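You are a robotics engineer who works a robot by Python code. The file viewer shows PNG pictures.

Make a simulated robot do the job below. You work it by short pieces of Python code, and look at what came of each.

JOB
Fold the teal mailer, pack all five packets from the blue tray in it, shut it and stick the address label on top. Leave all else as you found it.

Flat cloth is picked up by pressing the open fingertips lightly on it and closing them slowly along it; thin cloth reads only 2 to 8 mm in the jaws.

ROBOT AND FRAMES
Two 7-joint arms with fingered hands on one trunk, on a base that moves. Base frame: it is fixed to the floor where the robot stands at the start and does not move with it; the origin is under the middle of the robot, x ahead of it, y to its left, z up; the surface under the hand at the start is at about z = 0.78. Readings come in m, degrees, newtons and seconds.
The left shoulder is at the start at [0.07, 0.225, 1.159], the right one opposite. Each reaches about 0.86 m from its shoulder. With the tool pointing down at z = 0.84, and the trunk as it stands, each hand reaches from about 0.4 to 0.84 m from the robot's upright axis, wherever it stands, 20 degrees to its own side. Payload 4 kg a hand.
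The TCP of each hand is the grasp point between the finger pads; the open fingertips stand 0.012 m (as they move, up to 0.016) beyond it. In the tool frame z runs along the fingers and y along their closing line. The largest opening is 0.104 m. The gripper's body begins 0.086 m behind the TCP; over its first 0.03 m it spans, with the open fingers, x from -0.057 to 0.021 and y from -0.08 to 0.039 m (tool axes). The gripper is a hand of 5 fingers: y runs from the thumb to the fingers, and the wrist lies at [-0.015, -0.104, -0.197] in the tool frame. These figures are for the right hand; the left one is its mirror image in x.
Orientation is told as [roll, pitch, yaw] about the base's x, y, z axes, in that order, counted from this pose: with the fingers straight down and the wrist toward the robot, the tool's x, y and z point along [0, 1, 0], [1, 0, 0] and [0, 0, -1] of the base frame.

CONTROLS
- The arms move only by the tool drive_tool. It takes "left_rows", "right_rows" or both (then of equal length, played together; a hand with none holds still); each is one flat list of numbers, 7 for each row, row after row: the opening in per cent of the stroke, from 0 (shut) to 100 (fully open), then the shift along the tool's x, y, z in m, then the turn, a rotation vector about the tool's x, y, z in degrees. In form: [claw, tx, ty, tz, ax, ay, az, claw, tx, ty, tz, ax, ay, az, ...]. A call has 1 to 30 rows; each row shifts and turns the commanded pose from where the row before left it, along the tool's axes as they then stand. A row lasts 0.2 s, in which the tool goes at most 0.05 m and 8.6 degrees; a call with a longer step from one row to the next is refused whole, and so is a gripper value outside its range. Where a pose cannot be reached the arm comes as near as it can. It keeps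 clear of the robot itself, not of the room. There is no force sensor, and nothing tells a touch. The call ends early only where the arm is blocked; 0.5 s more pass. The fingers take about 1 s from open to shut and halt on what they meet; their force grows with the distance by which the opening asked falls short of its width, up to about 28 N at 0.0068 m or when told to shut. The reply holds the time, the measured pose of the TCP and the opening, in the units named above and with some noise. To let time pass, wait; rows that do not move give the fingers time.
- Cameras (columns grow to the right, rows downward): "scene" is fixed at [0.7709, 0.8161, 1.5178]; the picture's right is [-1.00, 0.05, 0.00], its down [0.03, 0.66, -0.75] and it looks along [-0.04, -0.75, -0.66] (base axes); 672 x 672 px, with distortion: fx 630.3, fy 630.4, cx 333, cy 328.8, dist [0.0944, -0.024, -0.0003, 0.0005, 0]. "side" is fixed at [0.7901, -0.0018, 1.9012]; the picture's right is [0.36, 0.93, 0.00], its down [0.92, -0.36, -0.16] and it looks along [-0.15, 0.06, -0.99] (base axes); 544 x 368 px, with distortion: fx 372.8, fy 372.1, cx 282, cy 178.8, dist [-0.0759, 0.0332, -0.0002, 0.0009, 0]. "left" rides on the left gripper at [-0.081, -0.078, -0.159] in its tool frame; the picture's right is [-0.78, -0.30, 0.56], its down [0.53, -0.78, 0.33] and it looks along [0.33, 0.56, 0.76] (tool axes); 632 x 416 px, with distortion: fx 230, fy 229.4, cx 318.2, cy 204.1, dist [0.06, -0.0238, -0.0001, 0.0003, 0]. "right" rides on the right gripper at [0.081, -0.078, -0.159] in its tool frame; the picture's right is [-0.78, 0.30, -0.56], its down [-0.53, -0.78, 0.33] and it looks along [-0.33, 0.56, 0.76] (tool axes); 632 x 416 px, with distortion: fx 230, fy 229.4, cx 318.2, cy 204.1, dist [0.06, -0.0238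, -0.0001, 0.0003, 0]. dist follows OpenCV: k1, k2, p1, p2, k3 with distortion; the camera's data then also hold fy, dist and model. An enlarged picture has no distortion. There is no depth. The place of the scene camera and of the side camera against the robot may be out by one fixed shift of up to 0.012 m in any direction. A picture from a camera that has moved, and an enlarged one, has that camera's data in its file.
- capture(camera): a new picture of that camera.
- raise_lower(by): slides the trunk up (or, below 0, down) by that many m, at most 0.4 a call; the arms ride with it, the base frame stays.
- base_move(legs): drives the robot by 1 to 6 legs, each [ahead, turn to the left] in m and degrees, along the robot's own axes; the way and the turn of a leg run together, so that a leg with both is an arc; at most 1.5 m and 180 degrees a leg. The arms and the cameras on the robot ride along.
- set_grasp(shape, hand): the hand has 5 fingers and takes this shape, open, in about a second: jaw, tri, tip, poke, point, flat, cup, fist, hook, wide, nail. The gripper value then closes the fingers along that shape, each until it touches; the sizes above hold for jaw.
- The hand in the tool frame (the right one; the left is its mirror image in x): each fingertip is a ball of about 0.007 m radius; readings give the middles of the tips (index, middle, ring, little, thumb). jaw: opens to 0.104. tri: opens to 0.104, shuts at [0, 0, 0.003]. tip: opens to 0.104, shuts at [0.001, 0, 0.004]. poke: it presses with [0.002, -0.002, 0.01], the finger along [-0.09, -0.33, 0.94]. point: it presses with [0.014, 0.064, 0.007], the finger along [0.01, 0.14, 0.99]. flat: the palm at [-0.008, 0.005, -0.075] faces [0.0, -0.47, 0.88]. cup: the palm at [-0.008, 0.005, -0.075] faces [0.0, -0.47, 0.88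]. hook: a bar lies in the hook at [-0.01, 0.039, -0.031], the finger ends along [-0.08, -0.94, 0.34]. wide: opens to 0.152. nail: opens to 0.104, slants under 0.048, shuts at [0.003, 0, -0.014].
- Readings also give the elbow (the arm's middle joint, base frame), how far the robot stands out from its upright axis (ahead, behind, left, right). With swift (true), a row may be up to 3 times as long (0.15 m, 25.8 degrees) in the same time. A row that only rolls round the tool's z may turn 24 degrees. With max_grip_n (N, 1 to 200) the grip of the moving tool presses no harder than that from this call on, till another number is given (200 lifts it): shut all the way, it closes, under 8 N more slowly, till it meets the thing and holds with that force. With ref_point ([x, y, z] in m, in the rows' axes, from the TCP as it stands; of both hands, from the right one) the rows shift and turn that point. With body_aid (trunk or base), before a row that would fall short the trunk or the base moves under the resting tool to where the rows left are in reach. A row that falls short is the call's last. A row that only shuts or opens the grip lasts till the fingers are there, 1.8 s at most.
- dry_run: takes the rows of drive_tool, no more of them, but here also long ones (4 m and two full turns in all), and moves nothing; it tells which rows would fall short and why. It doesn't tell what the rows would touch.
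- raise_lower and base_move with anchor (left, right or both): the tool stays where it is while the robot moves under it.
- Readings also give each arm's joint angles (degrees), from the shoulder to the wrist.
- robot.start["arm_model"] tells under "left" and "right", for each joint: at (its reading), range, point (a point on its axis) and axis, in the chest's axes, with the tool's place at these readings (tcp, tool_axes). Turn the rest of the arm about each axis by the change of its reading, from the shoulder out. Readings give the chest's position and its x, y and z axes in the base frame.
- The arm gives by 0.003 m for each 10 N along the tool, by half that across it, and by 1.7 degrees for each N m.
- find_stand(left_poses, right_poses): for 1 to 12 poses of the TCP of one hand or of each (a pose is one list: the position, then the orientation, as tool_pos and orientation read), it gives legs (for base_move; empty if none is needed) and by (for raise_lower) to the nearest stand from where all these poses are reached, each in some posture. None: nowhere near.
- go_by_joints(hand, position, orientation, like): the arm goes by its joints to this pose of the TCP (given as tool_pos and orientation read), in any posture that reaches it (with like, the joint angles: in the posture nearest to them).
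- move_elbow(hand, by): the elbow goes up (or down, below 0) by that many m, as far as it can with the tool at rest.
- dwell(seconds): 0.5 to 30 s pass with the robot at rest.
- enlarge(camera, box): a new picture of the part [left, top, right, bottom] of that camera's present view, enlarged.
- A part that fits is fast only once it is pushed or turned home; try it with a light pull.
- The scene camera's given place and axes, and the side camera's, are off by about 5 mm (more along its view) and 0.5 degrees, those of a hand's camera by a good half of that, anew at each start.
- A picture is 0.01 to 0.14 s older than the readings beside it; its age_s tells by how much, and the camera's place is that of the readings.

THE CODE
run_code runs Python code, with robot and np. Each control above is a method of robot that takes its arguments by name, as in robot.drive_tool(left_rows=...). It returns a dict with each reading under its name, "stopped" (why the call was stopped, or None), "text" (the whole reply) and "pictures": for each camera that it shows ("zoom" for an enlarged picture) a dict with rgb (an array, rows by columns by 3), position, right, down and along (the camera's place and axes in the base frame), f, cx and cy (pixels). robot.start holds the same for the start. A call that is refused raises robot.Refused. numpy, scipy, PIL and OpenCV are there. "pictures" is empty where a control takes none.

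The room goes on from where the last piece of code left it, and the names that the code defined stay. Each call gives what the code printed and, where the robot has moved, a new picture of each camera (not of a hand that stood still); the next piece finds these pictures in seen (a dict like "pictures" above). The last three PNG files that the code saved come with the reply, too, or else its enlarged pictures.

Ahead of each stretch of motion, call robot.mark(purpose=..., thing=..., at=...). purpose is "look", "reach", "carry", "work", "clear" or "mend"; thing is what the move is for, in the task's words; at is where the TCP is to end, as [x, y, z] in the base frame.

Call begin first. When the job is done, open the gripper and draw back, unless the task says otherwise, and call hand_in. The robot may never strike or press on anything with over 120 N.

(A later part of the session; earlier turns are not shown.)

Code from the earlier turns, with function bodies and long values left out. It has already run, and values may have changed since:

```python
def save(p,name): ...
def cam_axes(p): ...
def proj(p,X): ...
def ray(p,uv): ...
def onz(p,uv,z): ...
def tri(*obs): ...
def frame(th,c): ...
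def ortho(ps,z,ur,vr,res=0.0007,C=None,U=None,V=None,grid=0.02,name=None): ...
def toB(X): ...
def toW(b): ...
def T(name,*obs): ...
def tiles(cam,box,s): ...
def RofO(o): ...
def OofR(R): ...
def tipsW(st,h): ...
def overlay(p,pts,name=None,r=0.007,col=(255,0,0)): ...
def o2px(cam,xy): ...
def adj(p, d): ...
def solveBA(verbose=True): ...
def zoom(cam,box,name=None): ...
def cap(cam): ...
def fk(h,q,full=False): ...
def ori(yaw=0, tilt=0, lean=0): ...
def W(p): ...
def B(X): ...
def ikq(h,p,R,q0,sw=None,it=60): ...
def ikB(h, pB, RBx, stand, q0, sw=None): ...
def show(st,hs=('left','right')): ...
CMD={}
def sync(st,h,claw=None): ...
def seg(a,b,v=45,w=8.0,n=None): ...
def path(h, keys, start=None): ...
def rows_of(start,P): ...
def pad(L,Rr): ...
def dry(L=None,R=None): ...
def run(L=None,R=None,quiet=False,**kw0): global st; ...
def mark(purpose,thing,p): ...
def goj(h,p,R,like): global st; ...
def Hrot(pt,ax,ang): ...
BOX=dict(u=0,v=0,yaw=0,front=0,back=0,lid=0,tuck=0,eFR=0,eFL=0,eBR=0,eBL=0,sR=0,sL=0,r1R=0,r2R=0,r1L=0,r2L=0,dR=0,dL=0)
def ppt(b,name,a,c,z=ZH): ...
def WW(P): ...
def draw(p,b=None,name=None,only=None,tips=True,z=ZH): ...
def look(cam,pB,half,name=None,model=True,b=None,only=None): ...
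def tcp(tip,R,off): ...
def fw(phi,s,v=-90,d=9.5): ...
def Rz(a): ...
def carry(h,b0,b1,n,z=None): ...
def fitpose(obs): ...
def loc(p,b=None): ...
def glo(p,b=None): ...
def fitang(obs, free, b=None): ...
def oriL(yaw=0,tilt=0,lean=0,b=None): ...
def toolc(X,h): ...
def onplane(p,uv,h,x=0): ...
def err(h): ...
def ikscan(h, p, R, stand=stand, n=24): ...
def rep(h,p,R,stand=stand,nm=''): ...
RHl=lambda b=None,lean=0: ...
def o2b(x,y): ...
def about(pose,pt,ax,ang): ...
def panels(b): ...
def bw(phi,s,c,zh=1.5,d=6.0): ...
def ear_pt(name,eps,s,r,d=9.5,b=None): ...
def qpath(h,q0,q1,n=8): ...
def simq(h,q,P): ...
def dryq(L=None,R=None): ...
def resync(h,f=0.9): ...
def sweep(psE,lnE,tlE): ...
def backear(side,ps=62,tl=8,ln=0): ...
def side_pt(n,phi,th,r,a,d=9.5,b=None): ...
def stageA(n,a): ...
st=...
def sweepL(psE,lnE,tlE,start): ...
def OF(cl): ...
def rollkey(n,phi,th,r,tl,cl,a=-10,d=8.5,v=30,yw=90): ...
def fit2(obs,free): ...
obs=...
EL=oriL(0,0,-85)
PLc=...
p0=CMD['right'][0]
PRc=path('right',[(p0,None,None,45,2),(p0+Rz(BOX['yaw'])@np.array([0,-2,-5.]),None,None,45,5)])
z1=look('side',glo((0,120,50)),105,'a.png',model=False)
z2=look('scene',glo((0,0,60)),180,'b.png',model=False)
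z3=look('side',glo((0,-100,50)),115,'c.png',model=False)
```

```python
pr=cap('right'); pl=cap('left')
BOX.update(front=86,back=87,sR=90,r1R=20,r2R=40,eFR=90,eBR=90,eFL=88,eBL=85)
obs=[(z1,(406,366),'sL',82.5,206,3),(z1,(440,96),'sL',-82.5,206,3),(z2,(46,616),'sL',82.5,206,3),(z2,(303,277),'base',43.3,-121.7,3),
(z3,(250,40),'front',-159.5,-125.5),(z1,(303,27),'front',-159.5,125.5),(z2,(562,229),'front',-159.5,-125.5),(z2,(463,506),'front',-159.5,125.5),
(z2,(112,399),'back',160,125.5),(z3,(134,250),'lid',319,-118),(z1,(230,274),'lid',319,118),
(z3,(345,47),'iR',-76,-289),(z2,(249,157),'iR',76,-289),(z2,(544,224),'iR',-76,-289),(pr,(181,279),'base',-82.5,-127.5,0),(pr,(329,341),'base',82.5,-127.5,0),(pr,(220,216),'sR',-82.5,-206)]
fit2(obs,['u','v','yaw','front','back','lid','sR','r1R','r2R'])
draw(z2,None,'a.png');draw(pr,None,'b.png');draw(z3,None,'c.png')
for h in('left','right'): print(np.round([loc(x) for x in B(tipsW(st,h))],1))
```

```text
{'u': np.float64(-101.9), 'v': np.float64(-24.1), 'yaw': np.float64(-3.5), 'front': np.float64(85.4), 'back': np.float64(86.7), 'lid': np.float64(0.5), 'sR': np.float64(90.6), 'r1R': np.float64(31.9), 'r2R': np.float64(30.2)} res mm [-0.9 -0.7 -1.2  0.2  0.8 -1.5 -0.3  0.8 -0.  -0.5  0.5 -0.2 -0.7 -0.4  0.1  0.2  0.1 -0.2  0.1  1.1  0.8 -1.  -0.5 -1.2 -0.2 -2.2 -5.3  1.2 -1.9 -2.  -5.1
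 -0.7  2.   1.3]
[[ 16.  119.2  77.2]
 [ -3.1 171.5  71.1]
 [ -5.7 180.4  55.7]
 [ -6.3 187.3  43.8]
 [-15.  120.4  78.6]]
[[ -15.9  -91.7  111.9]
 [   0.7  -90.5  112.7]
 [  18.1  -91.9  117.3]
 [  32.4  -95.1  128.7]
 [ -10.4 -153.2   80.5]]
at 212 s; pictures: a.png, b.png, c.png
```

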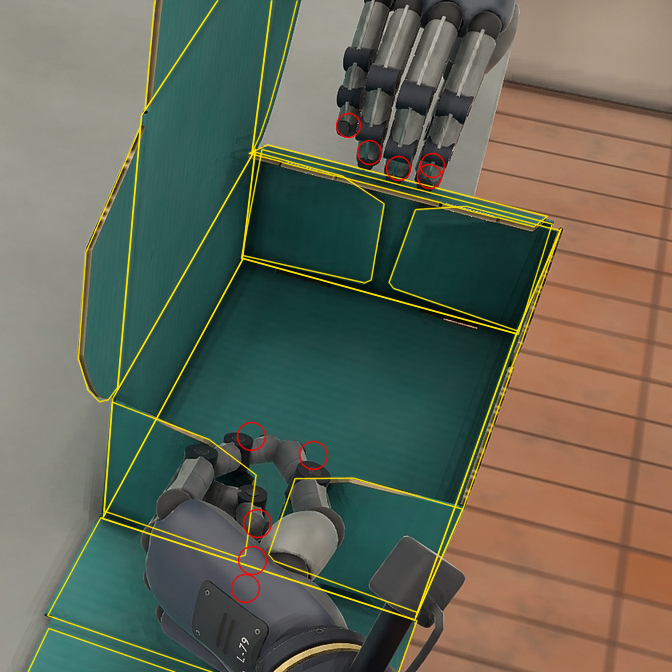

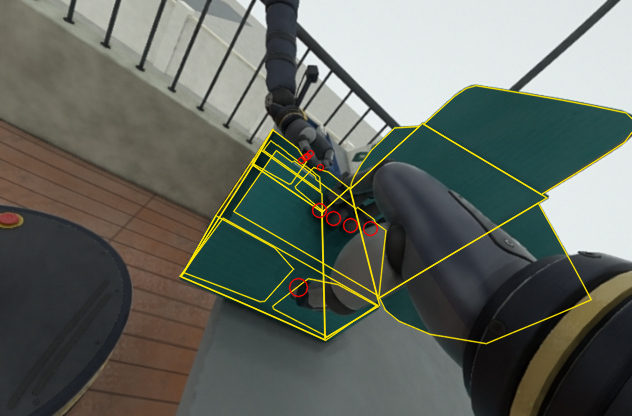

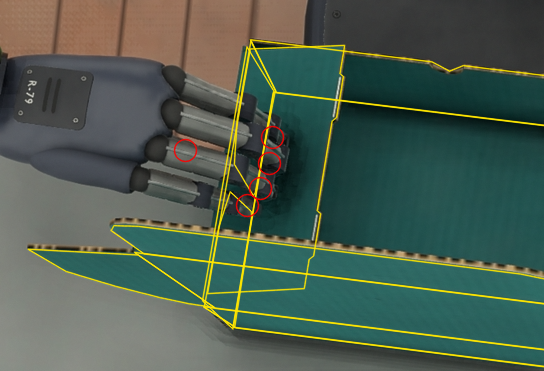

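```python
def stageB(n,a,keys):
    sg=-1 if n=='R' else 1; out=[]
    for th,r,tl,ct in keys:
        F=loc(side_pt(n,90,th,r,a,8.5)); dist=(ct-abs(F[1]))/np.cos(np.radians(tl)); cl=float(np.clip((dist-15.5)/1.025,0,100))
        R=oriL(-sg*90,tl); out.append((tcp(glo(F),R,OF(cl)),R,cl,14))
    return out
kB=stageB('R',-10,[(80,39,26,147),(100,38,22,139.5),(120,37,16,137.5),(140,37,10,137.3),(160,40,5,137.3),(173,47,1,137.3),(181,54,0,137.3)])
kB.append((kB[-1][0]+np.array([0,0,-4.]),None,0,45,2))
for k in kB: print(np.round(loc(k[0]),1),round(k[2]))
P=path('right',kB); print(len(P)); t=dry(None,P)
if 'every row' in t:
    mark('work','teal mailer: roll the right inner wall down and latch its tabs',P[-1][0])
    run(None,P); print(st['text'][:900]); print(err('left'))
z2=look('scene',glo((0,-110,40)),110,'b.png',model=False); z3=look('side',glo((0,-100,50)),115,'c.png',model=False)
```

```text
[ -10.  -117.6   89.5] 52
[ -10.  -112.2   78.7] 45
[ -10.  -111.7   68.6] 39
[ -10.  -113.9   59.1] 32
[ -10.  -117.7   48.5] 23
[ -10.  -121.2   38.1] 16
[ -10.  -124.4   29.3] 10
[ -10.  -124.4   25.3] 0
9
dry 9 rows: every row is in reach
right fingertips at the last pose, as now bent (base frame): [[0.372, -0.105, 0.802], [0.387, -0.113, 0.802], [0.403, -0.12, 0.806], [0.417, -0.126, 0.818], [0.343, -0.17, 0.803]]
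right tcp [-116.2 -140.9   44.6] z [ 0.027  0.031 -0.999] y [0.066 0.997 0.033] w 0.0245 q [14.4, 51.1, -48.2, 113.3, 71.7, -53.3, -49.3] el [-328. -472.  291.]
   tips [[-120.2, -122.2, 42.3], [-104.3, -122.5, 43.8], [-86.7, -124.7, 45.8], [-73.8, -128.9, 57.8], [-118.1, -151.5, 44.0]]
   err [ 3.3  6.7 19.3] [ 1.8 -1.5 -0.3]
time: 214.6
left_tool_pos: [0.4871, 0.0758, 0.8567]
left_orientation: [-85.3, -0.6, -28.9]
left_width: 0.0256
left_shape: tip
left_fingertips: [[-0.0017, 0.0149, 0.0034], [0.008, -0.0032, -0.0487], [0.0251, -0.0075, -0.0577], [0.0369, -0.0085, -0.0628], [-0.0035, -0.0162, 0.0022]]
left_joint angles: [14.1, 51.7, -72.1, 90.7, 28.4, 36.8, 93.7]
left_elbow: [0.4301, 0.5184, 1.0659]
right_tool_pos: [0.3664, -0.132, 0.8251]
right_orientation: [-1.4, -1.9, 61.2]
right_width: 0.0245
right_shape: jaw
right_fingertips: [[0.0053, 0.0183, 0.0028], [-0.0106, 0.0191, 0.0017], [-0.0284, 0.0182, 0.0001], [-0.0418, 0.0152, -0.0117], [0.0012, -0.0107, 0.0002]]
right_joint angles: [14.4, 51.1, -48.2, 113.3, 71.7, -53.3, -49.3]
right_elbow: [0.0347, -0.3427, 1.0712]
right joints allow a turn about the tool's z of: [130.0, -210.0]
trunk travel left (down, up): [-0.774, 0.166]
robot x, y, heading: [0.1108, 0
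[-1.3451 -1.2607  1.2   ]
at 215 s; pictures: scene, right, left, side, b.png, c.png
```

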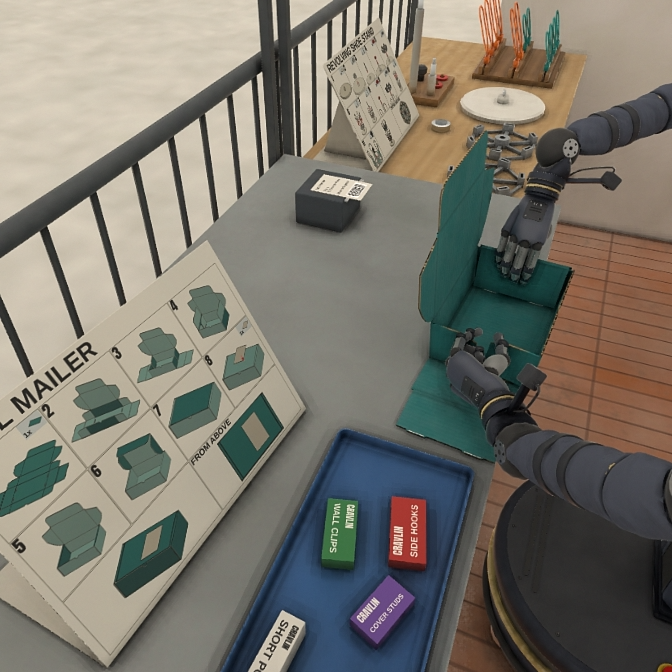

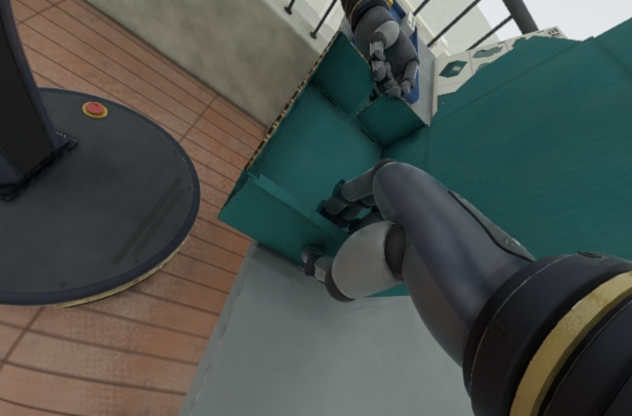

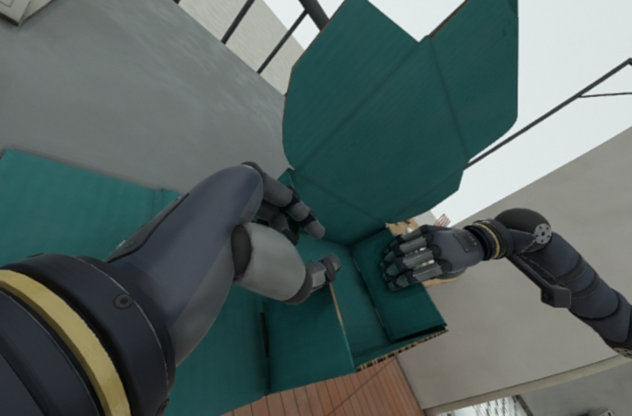

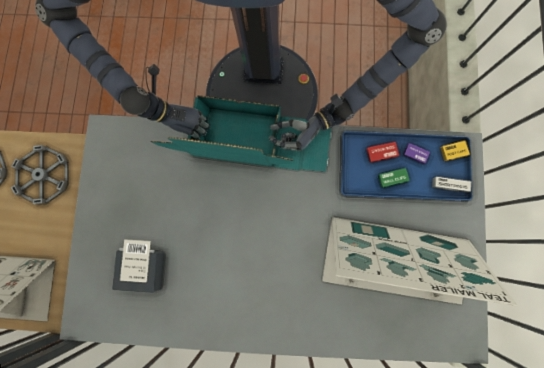

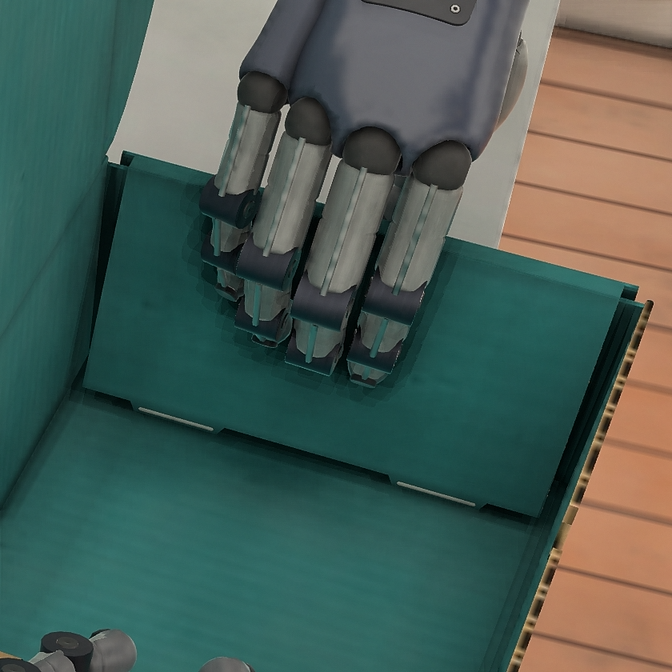

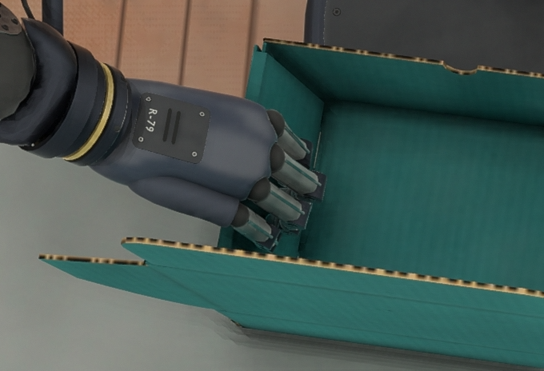

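```python
pr=cap('right'); pl=cap('left'); z1=look('side',glo((0,120,50)),105,None,model=False); z4=look('scene',glo((0,170,40)),130,'a.png',model=False)
save(z1,'c.png')
BOX.update(sR=90,r1R=85,r2R=85)
zr=zoom('right',[200,140,380,280],'b.png')
print(st['text'][900:])
```

```text
.1373, -25.1]
stands out: [0.416, 0.27, 0.549, 0.55]
chest position: [0.1094, 0.1452, 1.2789]
chest axes: [[0.907, -0.4211, 0.0036], [0.4211, 0.907, -0.0018], [-0.0025, 0.0031, 1.0]]
at 215 s; pictures: a.png, c.png, b.png
```

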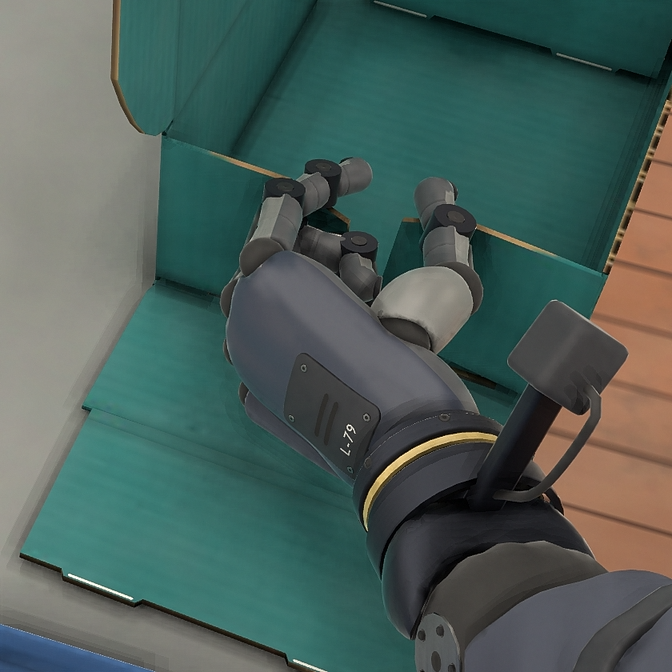

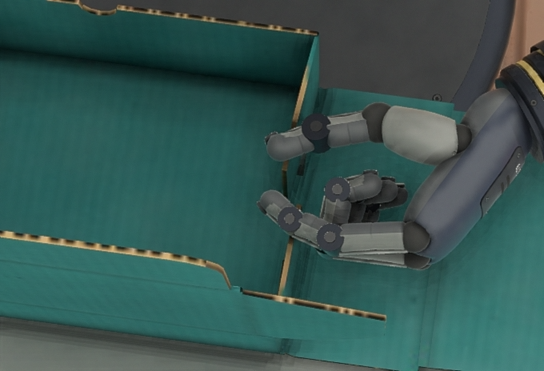

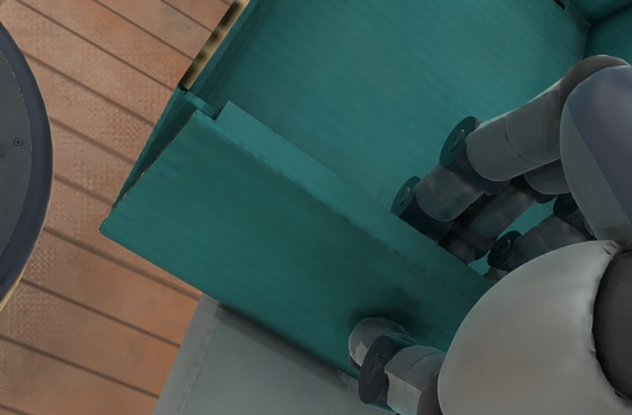

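```python
obs=[(z1,(420,370),'sL',82.5,206,3),(z1,(454,101),'sL',-82.5,206,3),(z4,(82,406),'sL',82.5,206,3),(z4,(20,554),'iL',76,289,3),
(z3,(263,41),'front',-159.5,-125.5),(z1,(317,33),'front',-159.5,125.5),(z2,(650,302),'front',-159.5,-125.5),(z4,(607,274),'front',-159.5,125.5),
(z4,(163,134),'back',160,125.5),(z3,(145,263),'lid',319,-118),(z1,(242,291),'lid',319,118),
(z2,(85,389),'iR',76,-289,0),(z2,(540,516),'iR',-76,-289,0),(zr,(100,231),'base',-82.5,-127.5,0),(zr,(196,110),'sR',-82.5,-206,0),(z2,(124,152),'sR',82.5,-206,0),(z2,(638,288),'sR',-82.5,-206,0)]
fit2(obs,['u','v','yaw','front','back','sR','r1R','r2R'])
draw(z2,None,'a.png');draw(zr,None,'b.png')
for h in('left','right'): print(np.round([loc(x) for x in B(tipsW(st,h))],1), loc(CMD[h][0]))
print('tab',loc(ppt(BOX,'iR',43,-292)))
```

```text
{'u': np.float64(-100.9), 'v': np.float64(-16.2), 'yaw': np.float64(-4.1), 'front': np.float64(86.2), 'back': np.float64(85.0), 'sR': np.float64(89.5), 'r1R': np.float64(110.2), 'r2R': np.float64(57.7)} res mm [-2.3  0.3 -1.2  0.7  1.7 -0.4  0.6  0.4  0.4 -1.2  0.9  0.1 -0.4 -0.4 -0.8  0.1  0.3  0.6  0.2  0.   1.   0.3 -0.  -0.5  0.6  0.7  1.3 -0.9  1.4  1.1  0.5
  0.5  0.1  0.1]
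[[ 13.  111.3  77.8]
 [ -5.2 164.   72.2]
 [ -9.4 174.3  55.8]
 [-10.3 180.4  44.5]
 [-18.1 112.3  79.3]] [ -0.6634 116.1533  75.    ]
[[ -11.8 -107.1   42.3]
 [   4.1 -106.3   43.8]
 [  21.8 -107.2   45.8]
 [  35.  -110.5   57.8]
 [  -7.6 -136.2   44. ]] [  -9.26   -132.4045   25.2901]
tab [  43.     -103.6172    1.2032]
at 215 s; pictures: a.png, b.png
```

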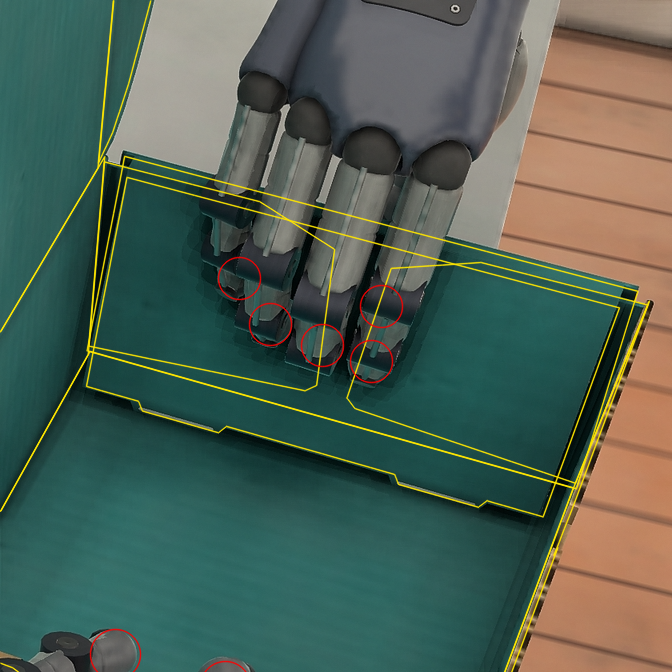

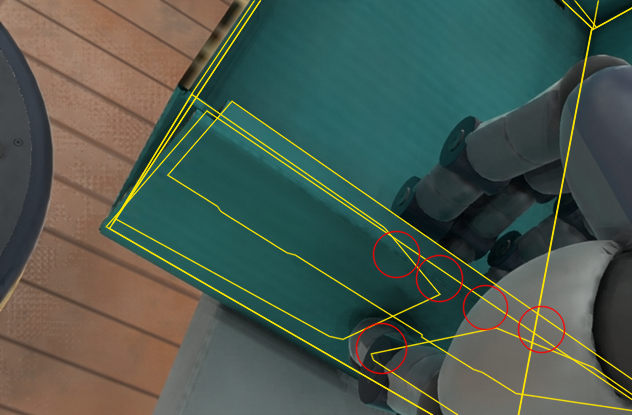

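```python
P=path('right',[(glo((-9,-124.2,46.5)),oriL(90,3),0,8),(None,None,0,45,2)])
mark('mend','teal mailer: unload the right inner wall so its tabs slide to the slots',P[-1][0])
run(None,P); print(st['text'][:200]); print(err('left'))
print(np.round([loc(x) for x in B(tipsW(st,'right'))],1))
z2=look('scene',glo((0,-110,40)),110,'b.png',model=False); z3=look('side',glo((0,-100,50)),115,'c.png',model=False); zr=zoom('right',[200,140,380,280],'a.png')
```

```text
right tcp [-116.3 -140.5   47.3] z [ 0.006  0.052 -0.999] y [0.077 0.996 0.052] w 0.0172 q [14.2, 51.3, -47.7, 113.4, 73.7, -53.4, -49.5] el [-326. -476.  292.]
   tips [[-122.0, -125.0, 45.7], [-104.0, -125.0, 45.2], [-87.6, -126.7, 49.2], [-72.5, -130.9, 59.9], [-118.5, -151.6, 46.1]]
   err [ 2.3 -1.   0.8] [-0.  -0.1 -0.3]
time: 215.8
left_tool_pos: [0.4875, 0.0759, 0.8582]
left_orientation: [-85.3, -0.5, -28.8]
left_width: 0.0255
left_shape: tip
left_fingertips: [[-0.0017, 0.0149, 0.0034], [0.008, -0.0032, -0.0487], [0
[-1.0248 -1.001   2.7   ]
[[ -13.4 -110.    45.7]
 [   4.6 -108.7   45.2]
 [  21.1 -109.2   49.2]
 [  36.5 -112.4   59.9]
 [  -8.  -136.3   46.1]]
at 216 s; pictures: scene, right, side, b.png, c.png, a.png
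```

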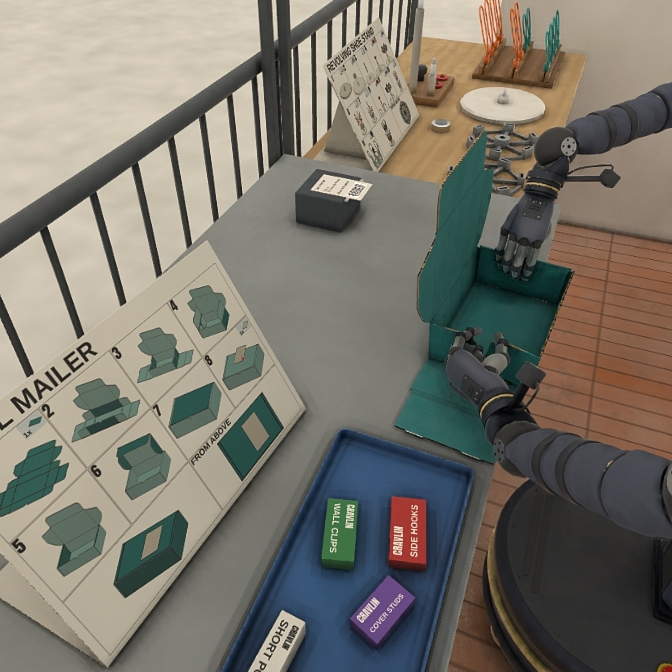

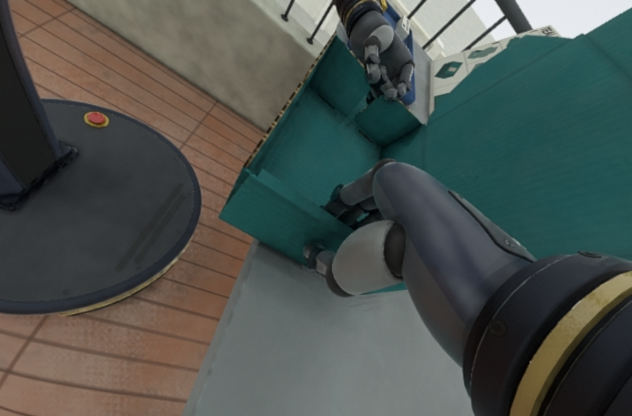

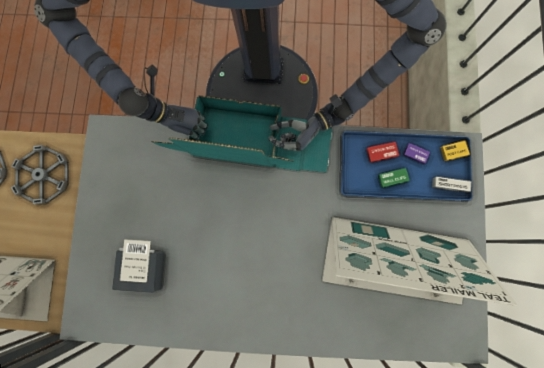

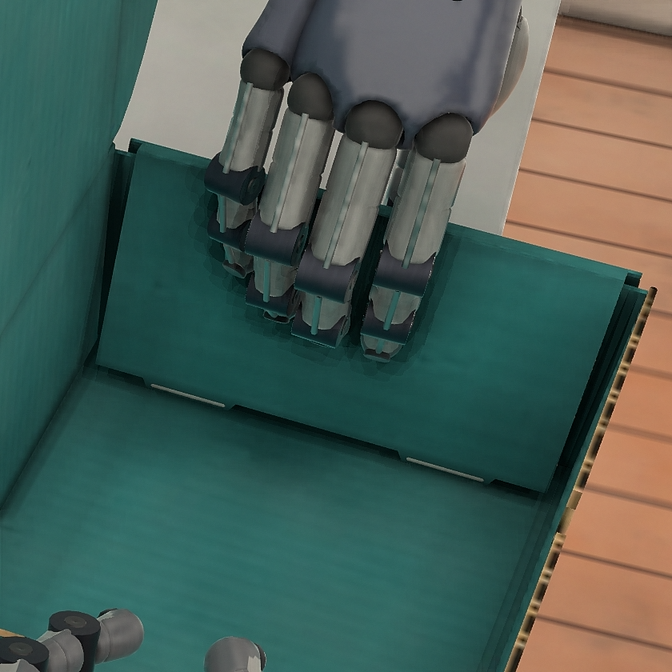

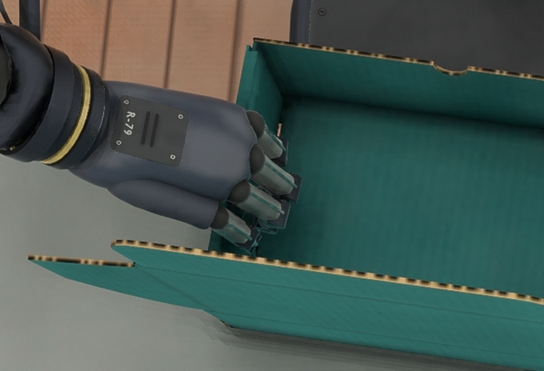

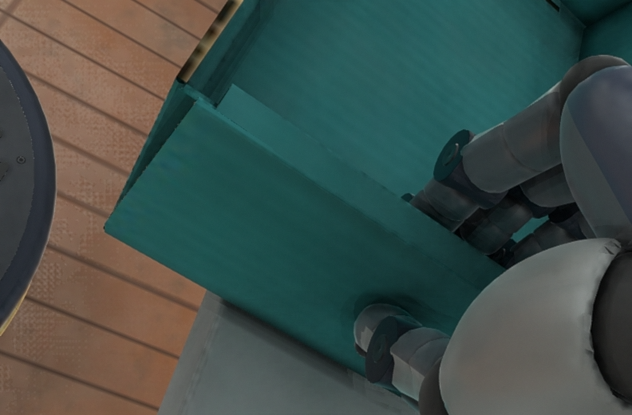

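```python
za=look('scene',glo((-43,-118,5)),40,'a.png',model=False); zb=look('side',glo((-43,-118,5)),45,'b.png',model=False)
pl=cap('left'); c=proj(pl,W(glo((-20,-118,10))))[0]; print(c); zc=zoom('left',[c[0]-55,c[1]-45,c[0]+55,c[1]+30],'c.png')
obs=[(z3,(254,39),'front',-159.5,-125.5),(z2,(654,289),'front',-159.5,-125.5),(z3,(134,264),'lid',319,-118),
(z2,(96,365),'iR',76,-289,0),(z2,(549,492),'iR',-76,-289,0),(zr,(104,229),'base',-82.5,-127.5,0),(zr,(196,102),'sR',-82.5,-206,0),(z2,(131,139),'sR',82.5,-206,0),(z2,(641,275),'sR',-82.5,-206,0),(zr,(233,85),'iR',-79,-214,0)]
r=fitang(obs,['u','v','z','sR','r1R','r2R']); b=dict(BOX,**r); print('tab',loc(ppt(b,'iR',43,-292),b))
```

```text
[380.1883 300.3038]
{'u': np.float64(-100.8), 'v': np.float64(-13.9), 'z': np.float64(1.2), 'sR': np.float64(89.2), 'r1R': np.float64(102.0), 'r2R': np.float64(71.0)} res mm [-1.1 -0.3 -0.8 -0.4  0.3 -0.6  0.3 -0.2  0.1  0.4  0.5 -0.8  0.4  0.8  0.3  0.8  0.   0.  -0.2 -0.3]
tab [  43.     -110.1903    2.3696]
at 216 s; pictures: a.png, b.png, c.png
```

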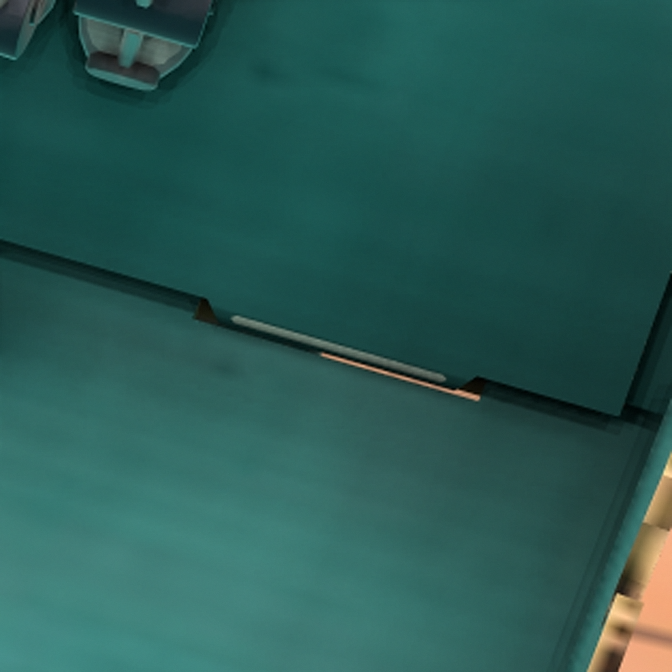

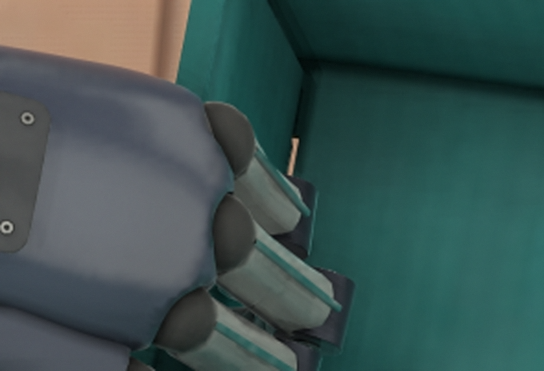

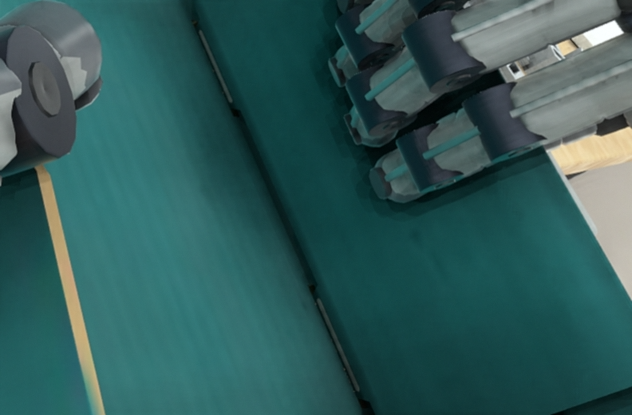

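```python
P=path('right',[(glo((-9,-124.2,38)),oriL(90,-1.5),0,5),(None,None,0,45,1)])
mark('work','teal mailer: press the right wall home',P[-1][0])
run(None,P); print(st['text'][:60]); print([k for k in st.keys()])
print(np.round([loc(x) for x in B(tipsW(st,'right'))],1))
za=look('scene',glo((-43,-118,5)),40,'a.png',model=False); zb=look('scene',glo((43,-118,5)),40,'b.png',model=False)
zc=zoom('left',[c[0]-55,c[1]-45,c[0]+55,c[1]+30],'c.png')
```

```text
right tcp [-116.7 -139.6   46.5] z [ 0.004 -0.023 -1.   ] y [ 0.073  0.997 -0.023] w 0.0114 q [16.0, 49.8, -49.3, 114.4, 67.5, -57.1, -44.0] el [-315. -469.  285.]
   tips [[-120.2, -129.1, 43.4], [-105.1, -128.6, 43.9], [-88.7, -129.6, 47.5], [-74.0, -131.1, 57.8], [-118.1, -145.9, 46.7]]
   err [ 1.9 -0.1  8.5] [ 0.2 -0.3 -0.1]
time: 217.6
left_tool_pos: [0.4872, 0.0757, 0.8582]
left_ori
['stopped', 'text', 'time', 'left_tool_pos', 'left_orientation', 'left_width', 'left_shape', 'left_fingertips', 'left_joint angles', 'left_elbow', 'right_tool_pos', 'right_orientation', 'right_width', 'right_shape', 'right_fingertips', 'right_joint angles', 'right_elbow', "right joints allow a turn about the tool's z of", 'trunk travel left (down, up)', 'robot x, y, heading', 'stands out', 'chest position', 'chest axes', 'pictures']
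[[ -11.3 -114.    43.4]
 [   3.8 -112.4   43.9]
 [  20.2 -112.2   47.5]
 [  34.9 -112.6   57.8]
 [  -8.  -130.6   46.7]]
at 218 s; pictures: scene, right, side, a.png, b.png, c.png
```

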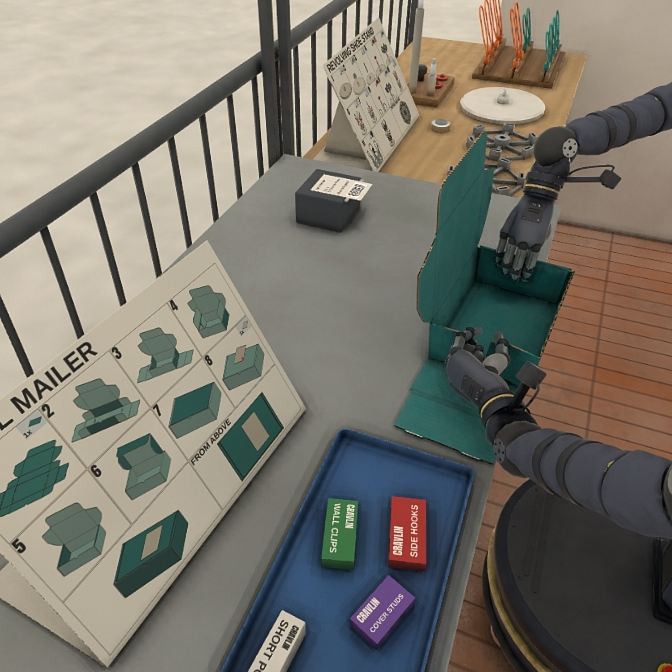

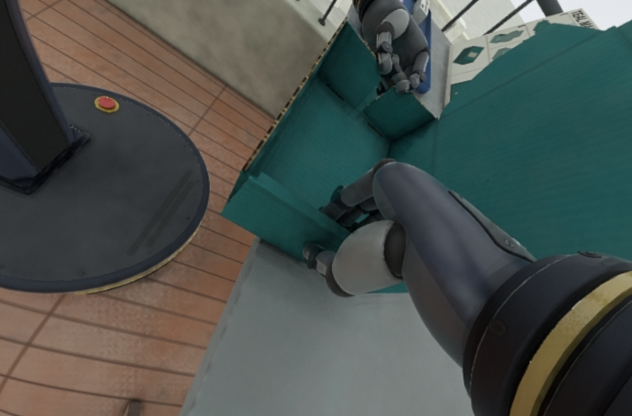

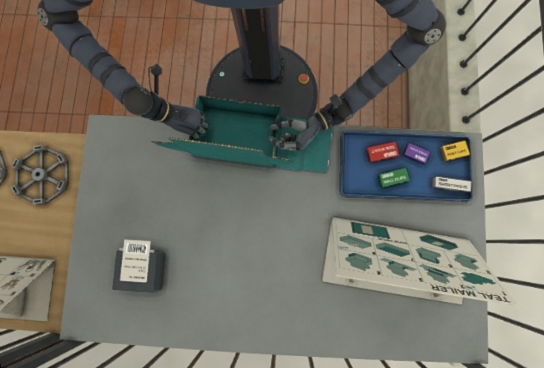

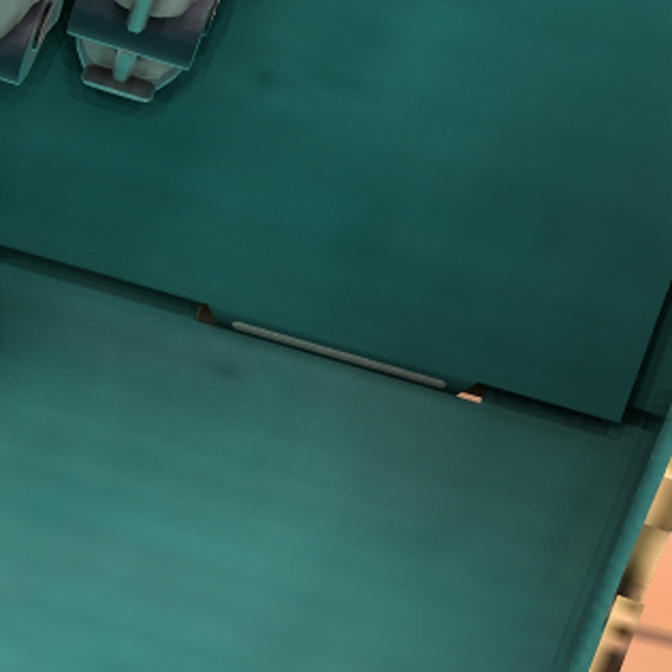

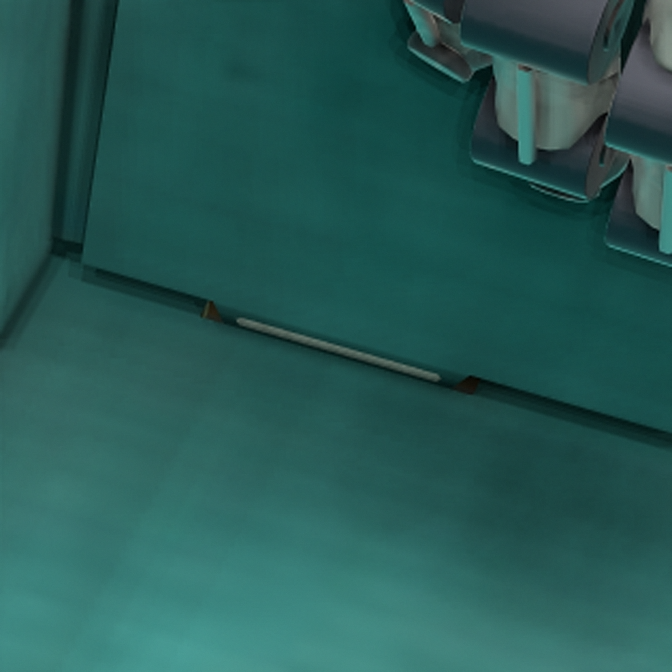

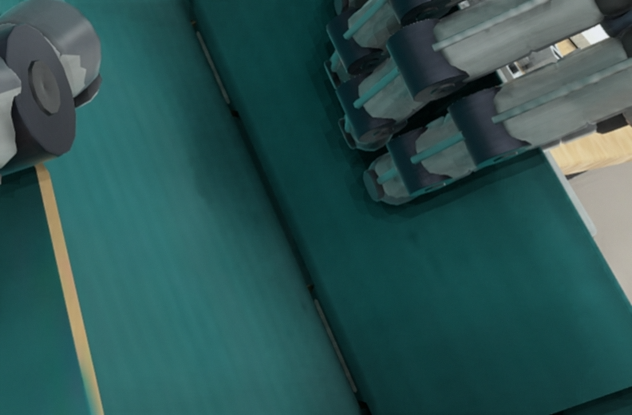

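```python
print(st['text'][-400:])
P=path('right',[(glo((-9,-123.5,44)),oriL(90,0),0,45,1),(None,None,22,45,2)])
mark('work','teal mailer: check that the right tabs hold',P[-1][0])
run(None,P)
print(np.round([loc(x) for x in B(tipsW(st,'right'))],1))
za=look('scene',glo((-43,-118,5)),40,'a.png',model=False); z2=look('scene',glo((0,-110,40)),110,'b.png',model=False); zr=zoom('right',[200,140,380,280],'c.png')
```

```text
8, -49.3, 114.4, 67.5, -57.1, -44.0]
right_elbow: [0.0475, -0.3448, 1.0654]
right joints allow a turn about the tool's z of: [140.0, -210.0]
trunk travel left (down, up): [-0.774, 0.166]
robot x, y, heading: [0.1108, 0.1373, -25.1]
stands out: [0.417, 0.27, 0.547, 0.547]
chest position: [0.1107, 0.1426, 1.2795]
chest axes: [[0.907, -0.4212, 0.0019], [0.4212, 0.907, 0.0003], [-0.0019, 0.0005, 1.0]]
right tcp [-117.5 -139.4   43. ] z [-0.    -0.002 -1.   ] y [ 0.08   0.997 -0.002] w 0.0228 q [15.2, 50.1, -48.9, 113.9, 69.1, -55.7, -45.3] el [-323. -468.  286.]
   tips [[-122.0, -121.3, 39.0], [-104.6, -122.6, 39.3], [-89.2, -123.1, 43.4], [-72.3, -122.1, 54.9], [-118.7, -157.7, 39.7]]
   err [ 1.1 -0.6 -1. ] [-0.1  0.  -0.5]
[[ -13.7 -106.3   39. ]
 [   3.8 -106.4   39.3]
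 [  19.2 -105.8   43.4]
 [  36.  -103.5   54.9]
 [  -7.8 -142.4   39.7]]
at 220 s; pictures: scene, right, side, a.png, b.png, c.png
```

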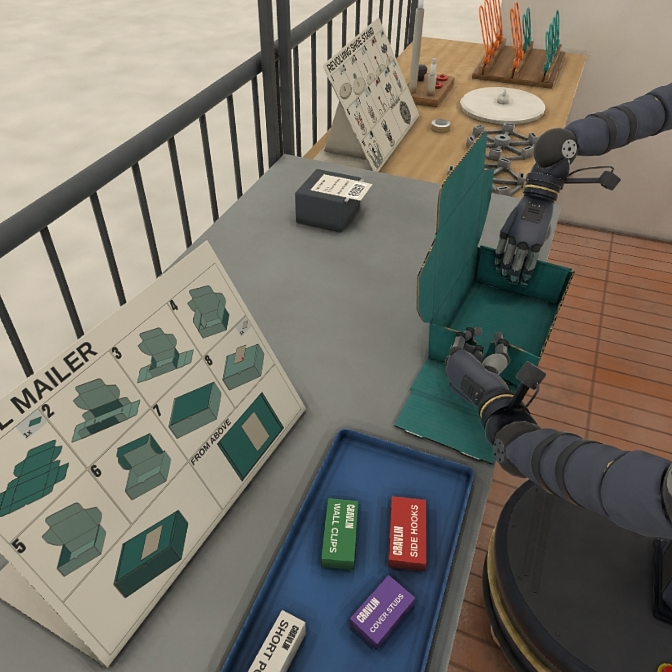

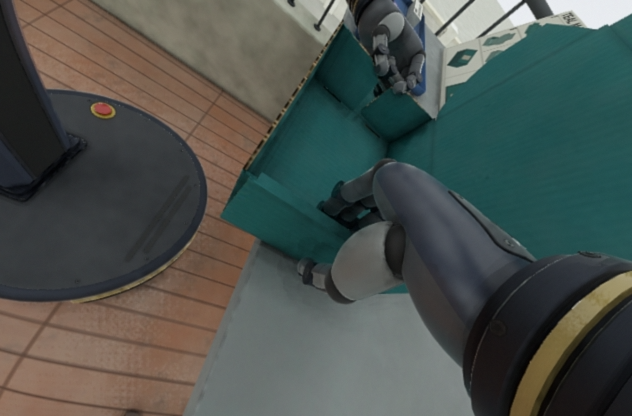

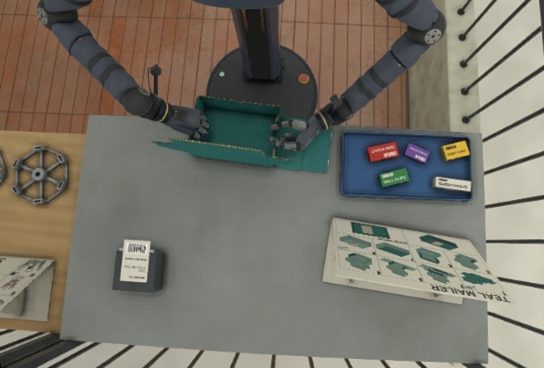

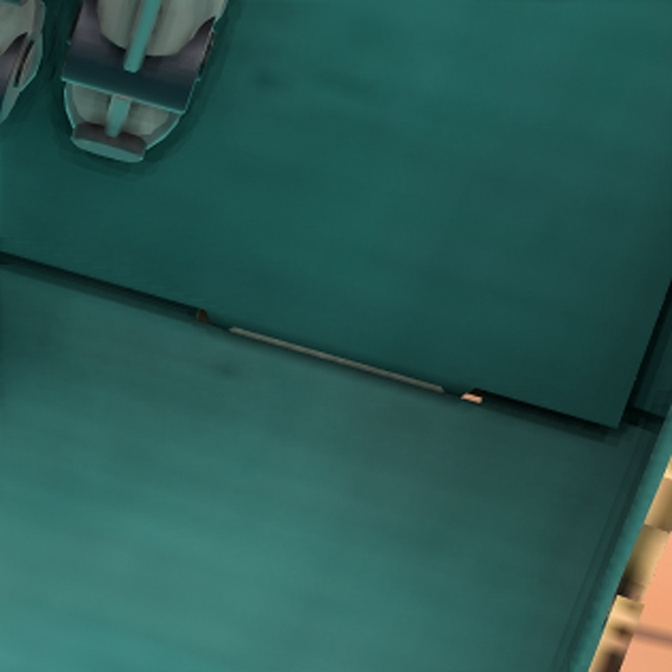

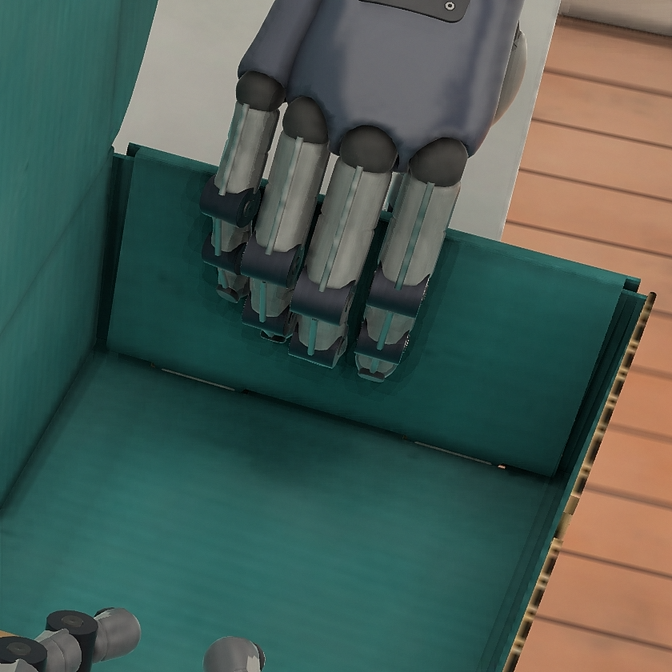

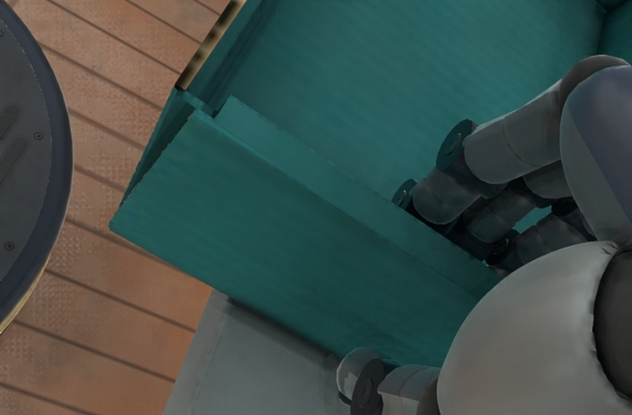

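```python
PRg=path('right',[(glo((-9,-123.5,44)),oriL(90,0),0,45,3)])
PLr=path('left',[(glo((0,122,100)),EL,32,25),(glo((-5,175,125)),oriL(-25,12,-55),45),(glo((-8,250,135)),oriL(-62,28,-20),50)])
t=dry(PLr,PRg)
if 'every row' in t:
    mark('clear','teal mailer: let go of the left ears, grip the right wall',PLr[-1][0])
    run(PLr,PRg)
    st=robot.set_grasp(shape='jaw',hand='left'); CMD['left']=(CMD['left'][0],CMD['left'][1],100.)
BOX.update(sR=90,r1R=90,r2R=90)
z1=look('side',glo((0,130,40)),125,'a.png',model=False); z2=look('scene',glo((0,0,50)),190,'b.png',model=False); z3=look('side',glo((0,-100,50)),115,'c.png',model=False)
```

```text
dry 13 rows: every row is in reach
left fingertips at the last pose, as now bent (base frame): [[0.547, 0.182, 0.919], [0.57, 0.222, 0.95], [0.588, 0.228, 0.95], [0.601, 0.232, 0.95], [0.541, 0.21, 0.906]]
right fingertips at the last pose, as now bent (base frame): [[0.369, -0.112, 0.821], [0.384, -0.12, 0.821], [0.398, -0.128, 0.825], [0.413, -0.133, 0.837], [0.356, -0.147, 0.822]]
left tcp [-90.8 233.6 133.9] z [-0.084 -0.548 -0.832] y [ 0.505 -0.743  0.438] w 0.0513 q [42.3, 77.8, -83.5, 104.1, -15.6, 38.2, 83.3] el [-329.  541.  431.]
   tips [[-74.5, 206.7, 144.9], [-82.4, 266.4, 169.5], [-67.5, 279.5, 168.9], [-59.2, 288.1, 169.2], [-107.5, 257.6, 116.8]]
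right tcp [-116.9 -139.8   44.2] z [ 0.  0. -1.] y [0.08  0.997 0.   ] w 0.0041 q [15.1, 50.3, -48.8, 114.2, 69.1, -55.6, -45.2] el [-321. -468.  287.]
   tips [[-120.5, -132.3, 40.4], [-107.2, -134.3, 39.8], [-89.5, -136.6, 45.1], [-74.5, -138.6, 56.6], [-119.9, -150.7, 41.5]]
   err [ 0.3 -0.1 -1.1] [ 0.2 -0.1  0. ]
   err [ 1.7 -1.   0.2] [ 0.   0.  -0.5]
at 224 s; pictures: scene, right, left, side, a.png, b.png, c.png
```

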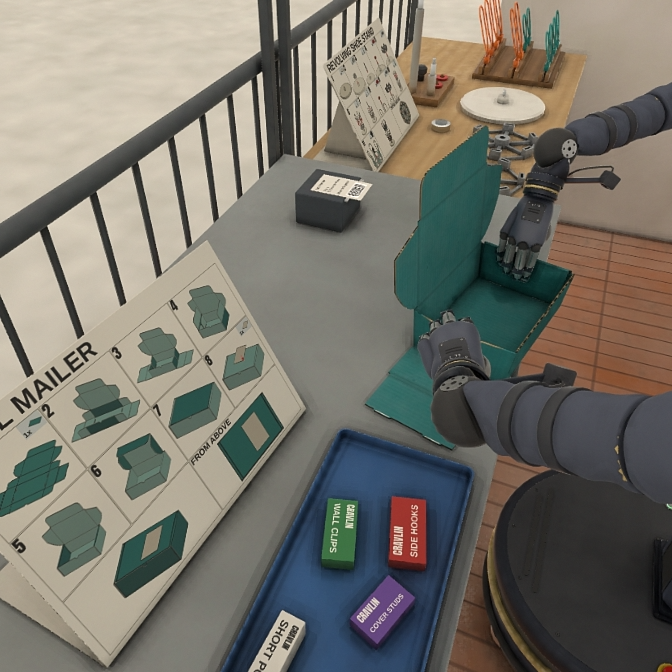

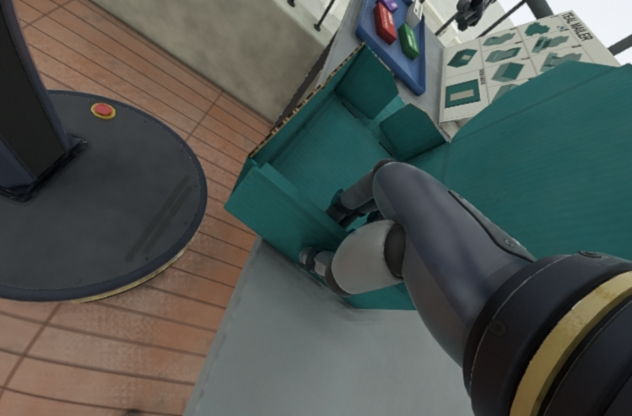

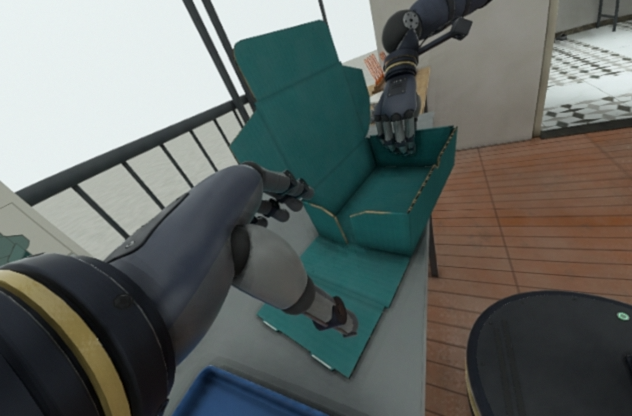

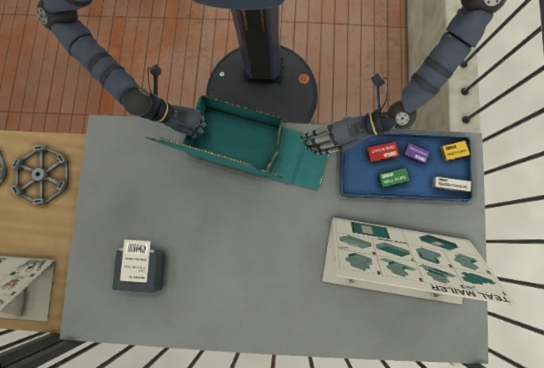

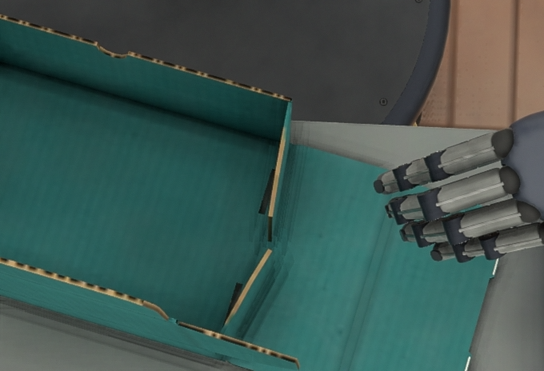

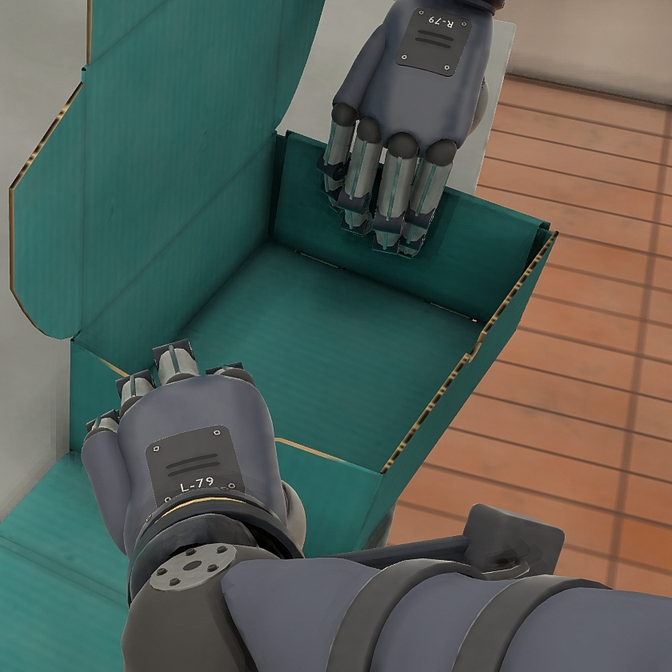

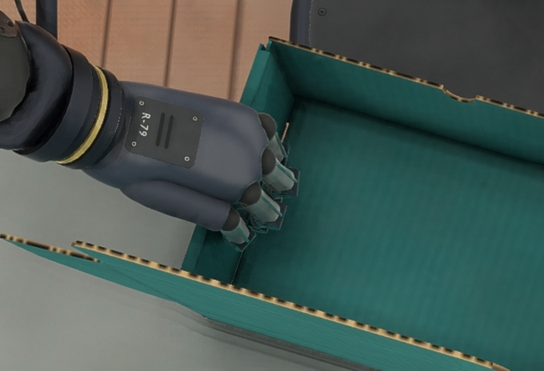

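```python
pl=cap('left'); pr=cap('right')
BOX.update(u=-85,v=-20,yaw=-13,front=84,back=84,eFL=88,eBL=80)
obs=[(z3,(270,38),'front',-159.5,-125.5),(z1,(291,98),'front',-159.5,125.5),(z2,(556,232),'front',-159.5,-125.5),(z2,(383,473),'front',-159.5,125.5),
(z2,(71,340),'back',160,125.5),(z2,(70,454),'base',81.5,127.5,3),(z2,(274,132),'back',160,-125.5),(z1,(172,320),'lid',319,118),(z2,(84,80),'lid',319,118),
(z2,(288,131),'sR',82.5,-206,0),(z2,(550,224),'sR',-82.5,-206,0),(pl,(349,377),'iL',-76,289,3),(pl,(258,316),'iL',76,289,3),(z1,(269,250),'eBL',141.5,202.5),(z1,(270,217),'eFL',-154,177),(z1,(269,241),'eFL',-141.5,202.5)]
fit2(obs[:-3],['u','v','yaw','front','back','lid'])
draw(z1,None,'a.png');draw(z2,None,'b.png');draw(pl,None,'c.png')
print(np.round([loc(x) for x in B(tipsW(st,'right'))],1), loc(CMD['right'][0]), st['right_width'])
```

```text
{'u': np.float64(-85.1), 'v': np.float64(-20.1), 'yaw': np.float64(-12.6), 'front': np.float64(85.6), 'back': np.float64(83.2), 'lid': np.float64(2.0)} res mm [-1.3 -0.2 -0.3  0.2  0.1 -0.   0.3  0.3  0.2  0.5  0.8  0.3 -0.4 -0.1  3.5  0.6  0.5 -3.7  0.1  1.2  0.   0.6  0.7  0.5 -1.9 -2.6]
[[ -10.2 -117.3   40.2]
 [   3.2 -116.4   39.6]
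 [  21.  -114.7   44.9]
 [  36.  -113.4   56.4]
 [  -5.7 -135.1   41.3]] [  -6.8557 -123.1519   44.    ] 0.004
at 224 s; pictures: a.png, b.png, c.png
```

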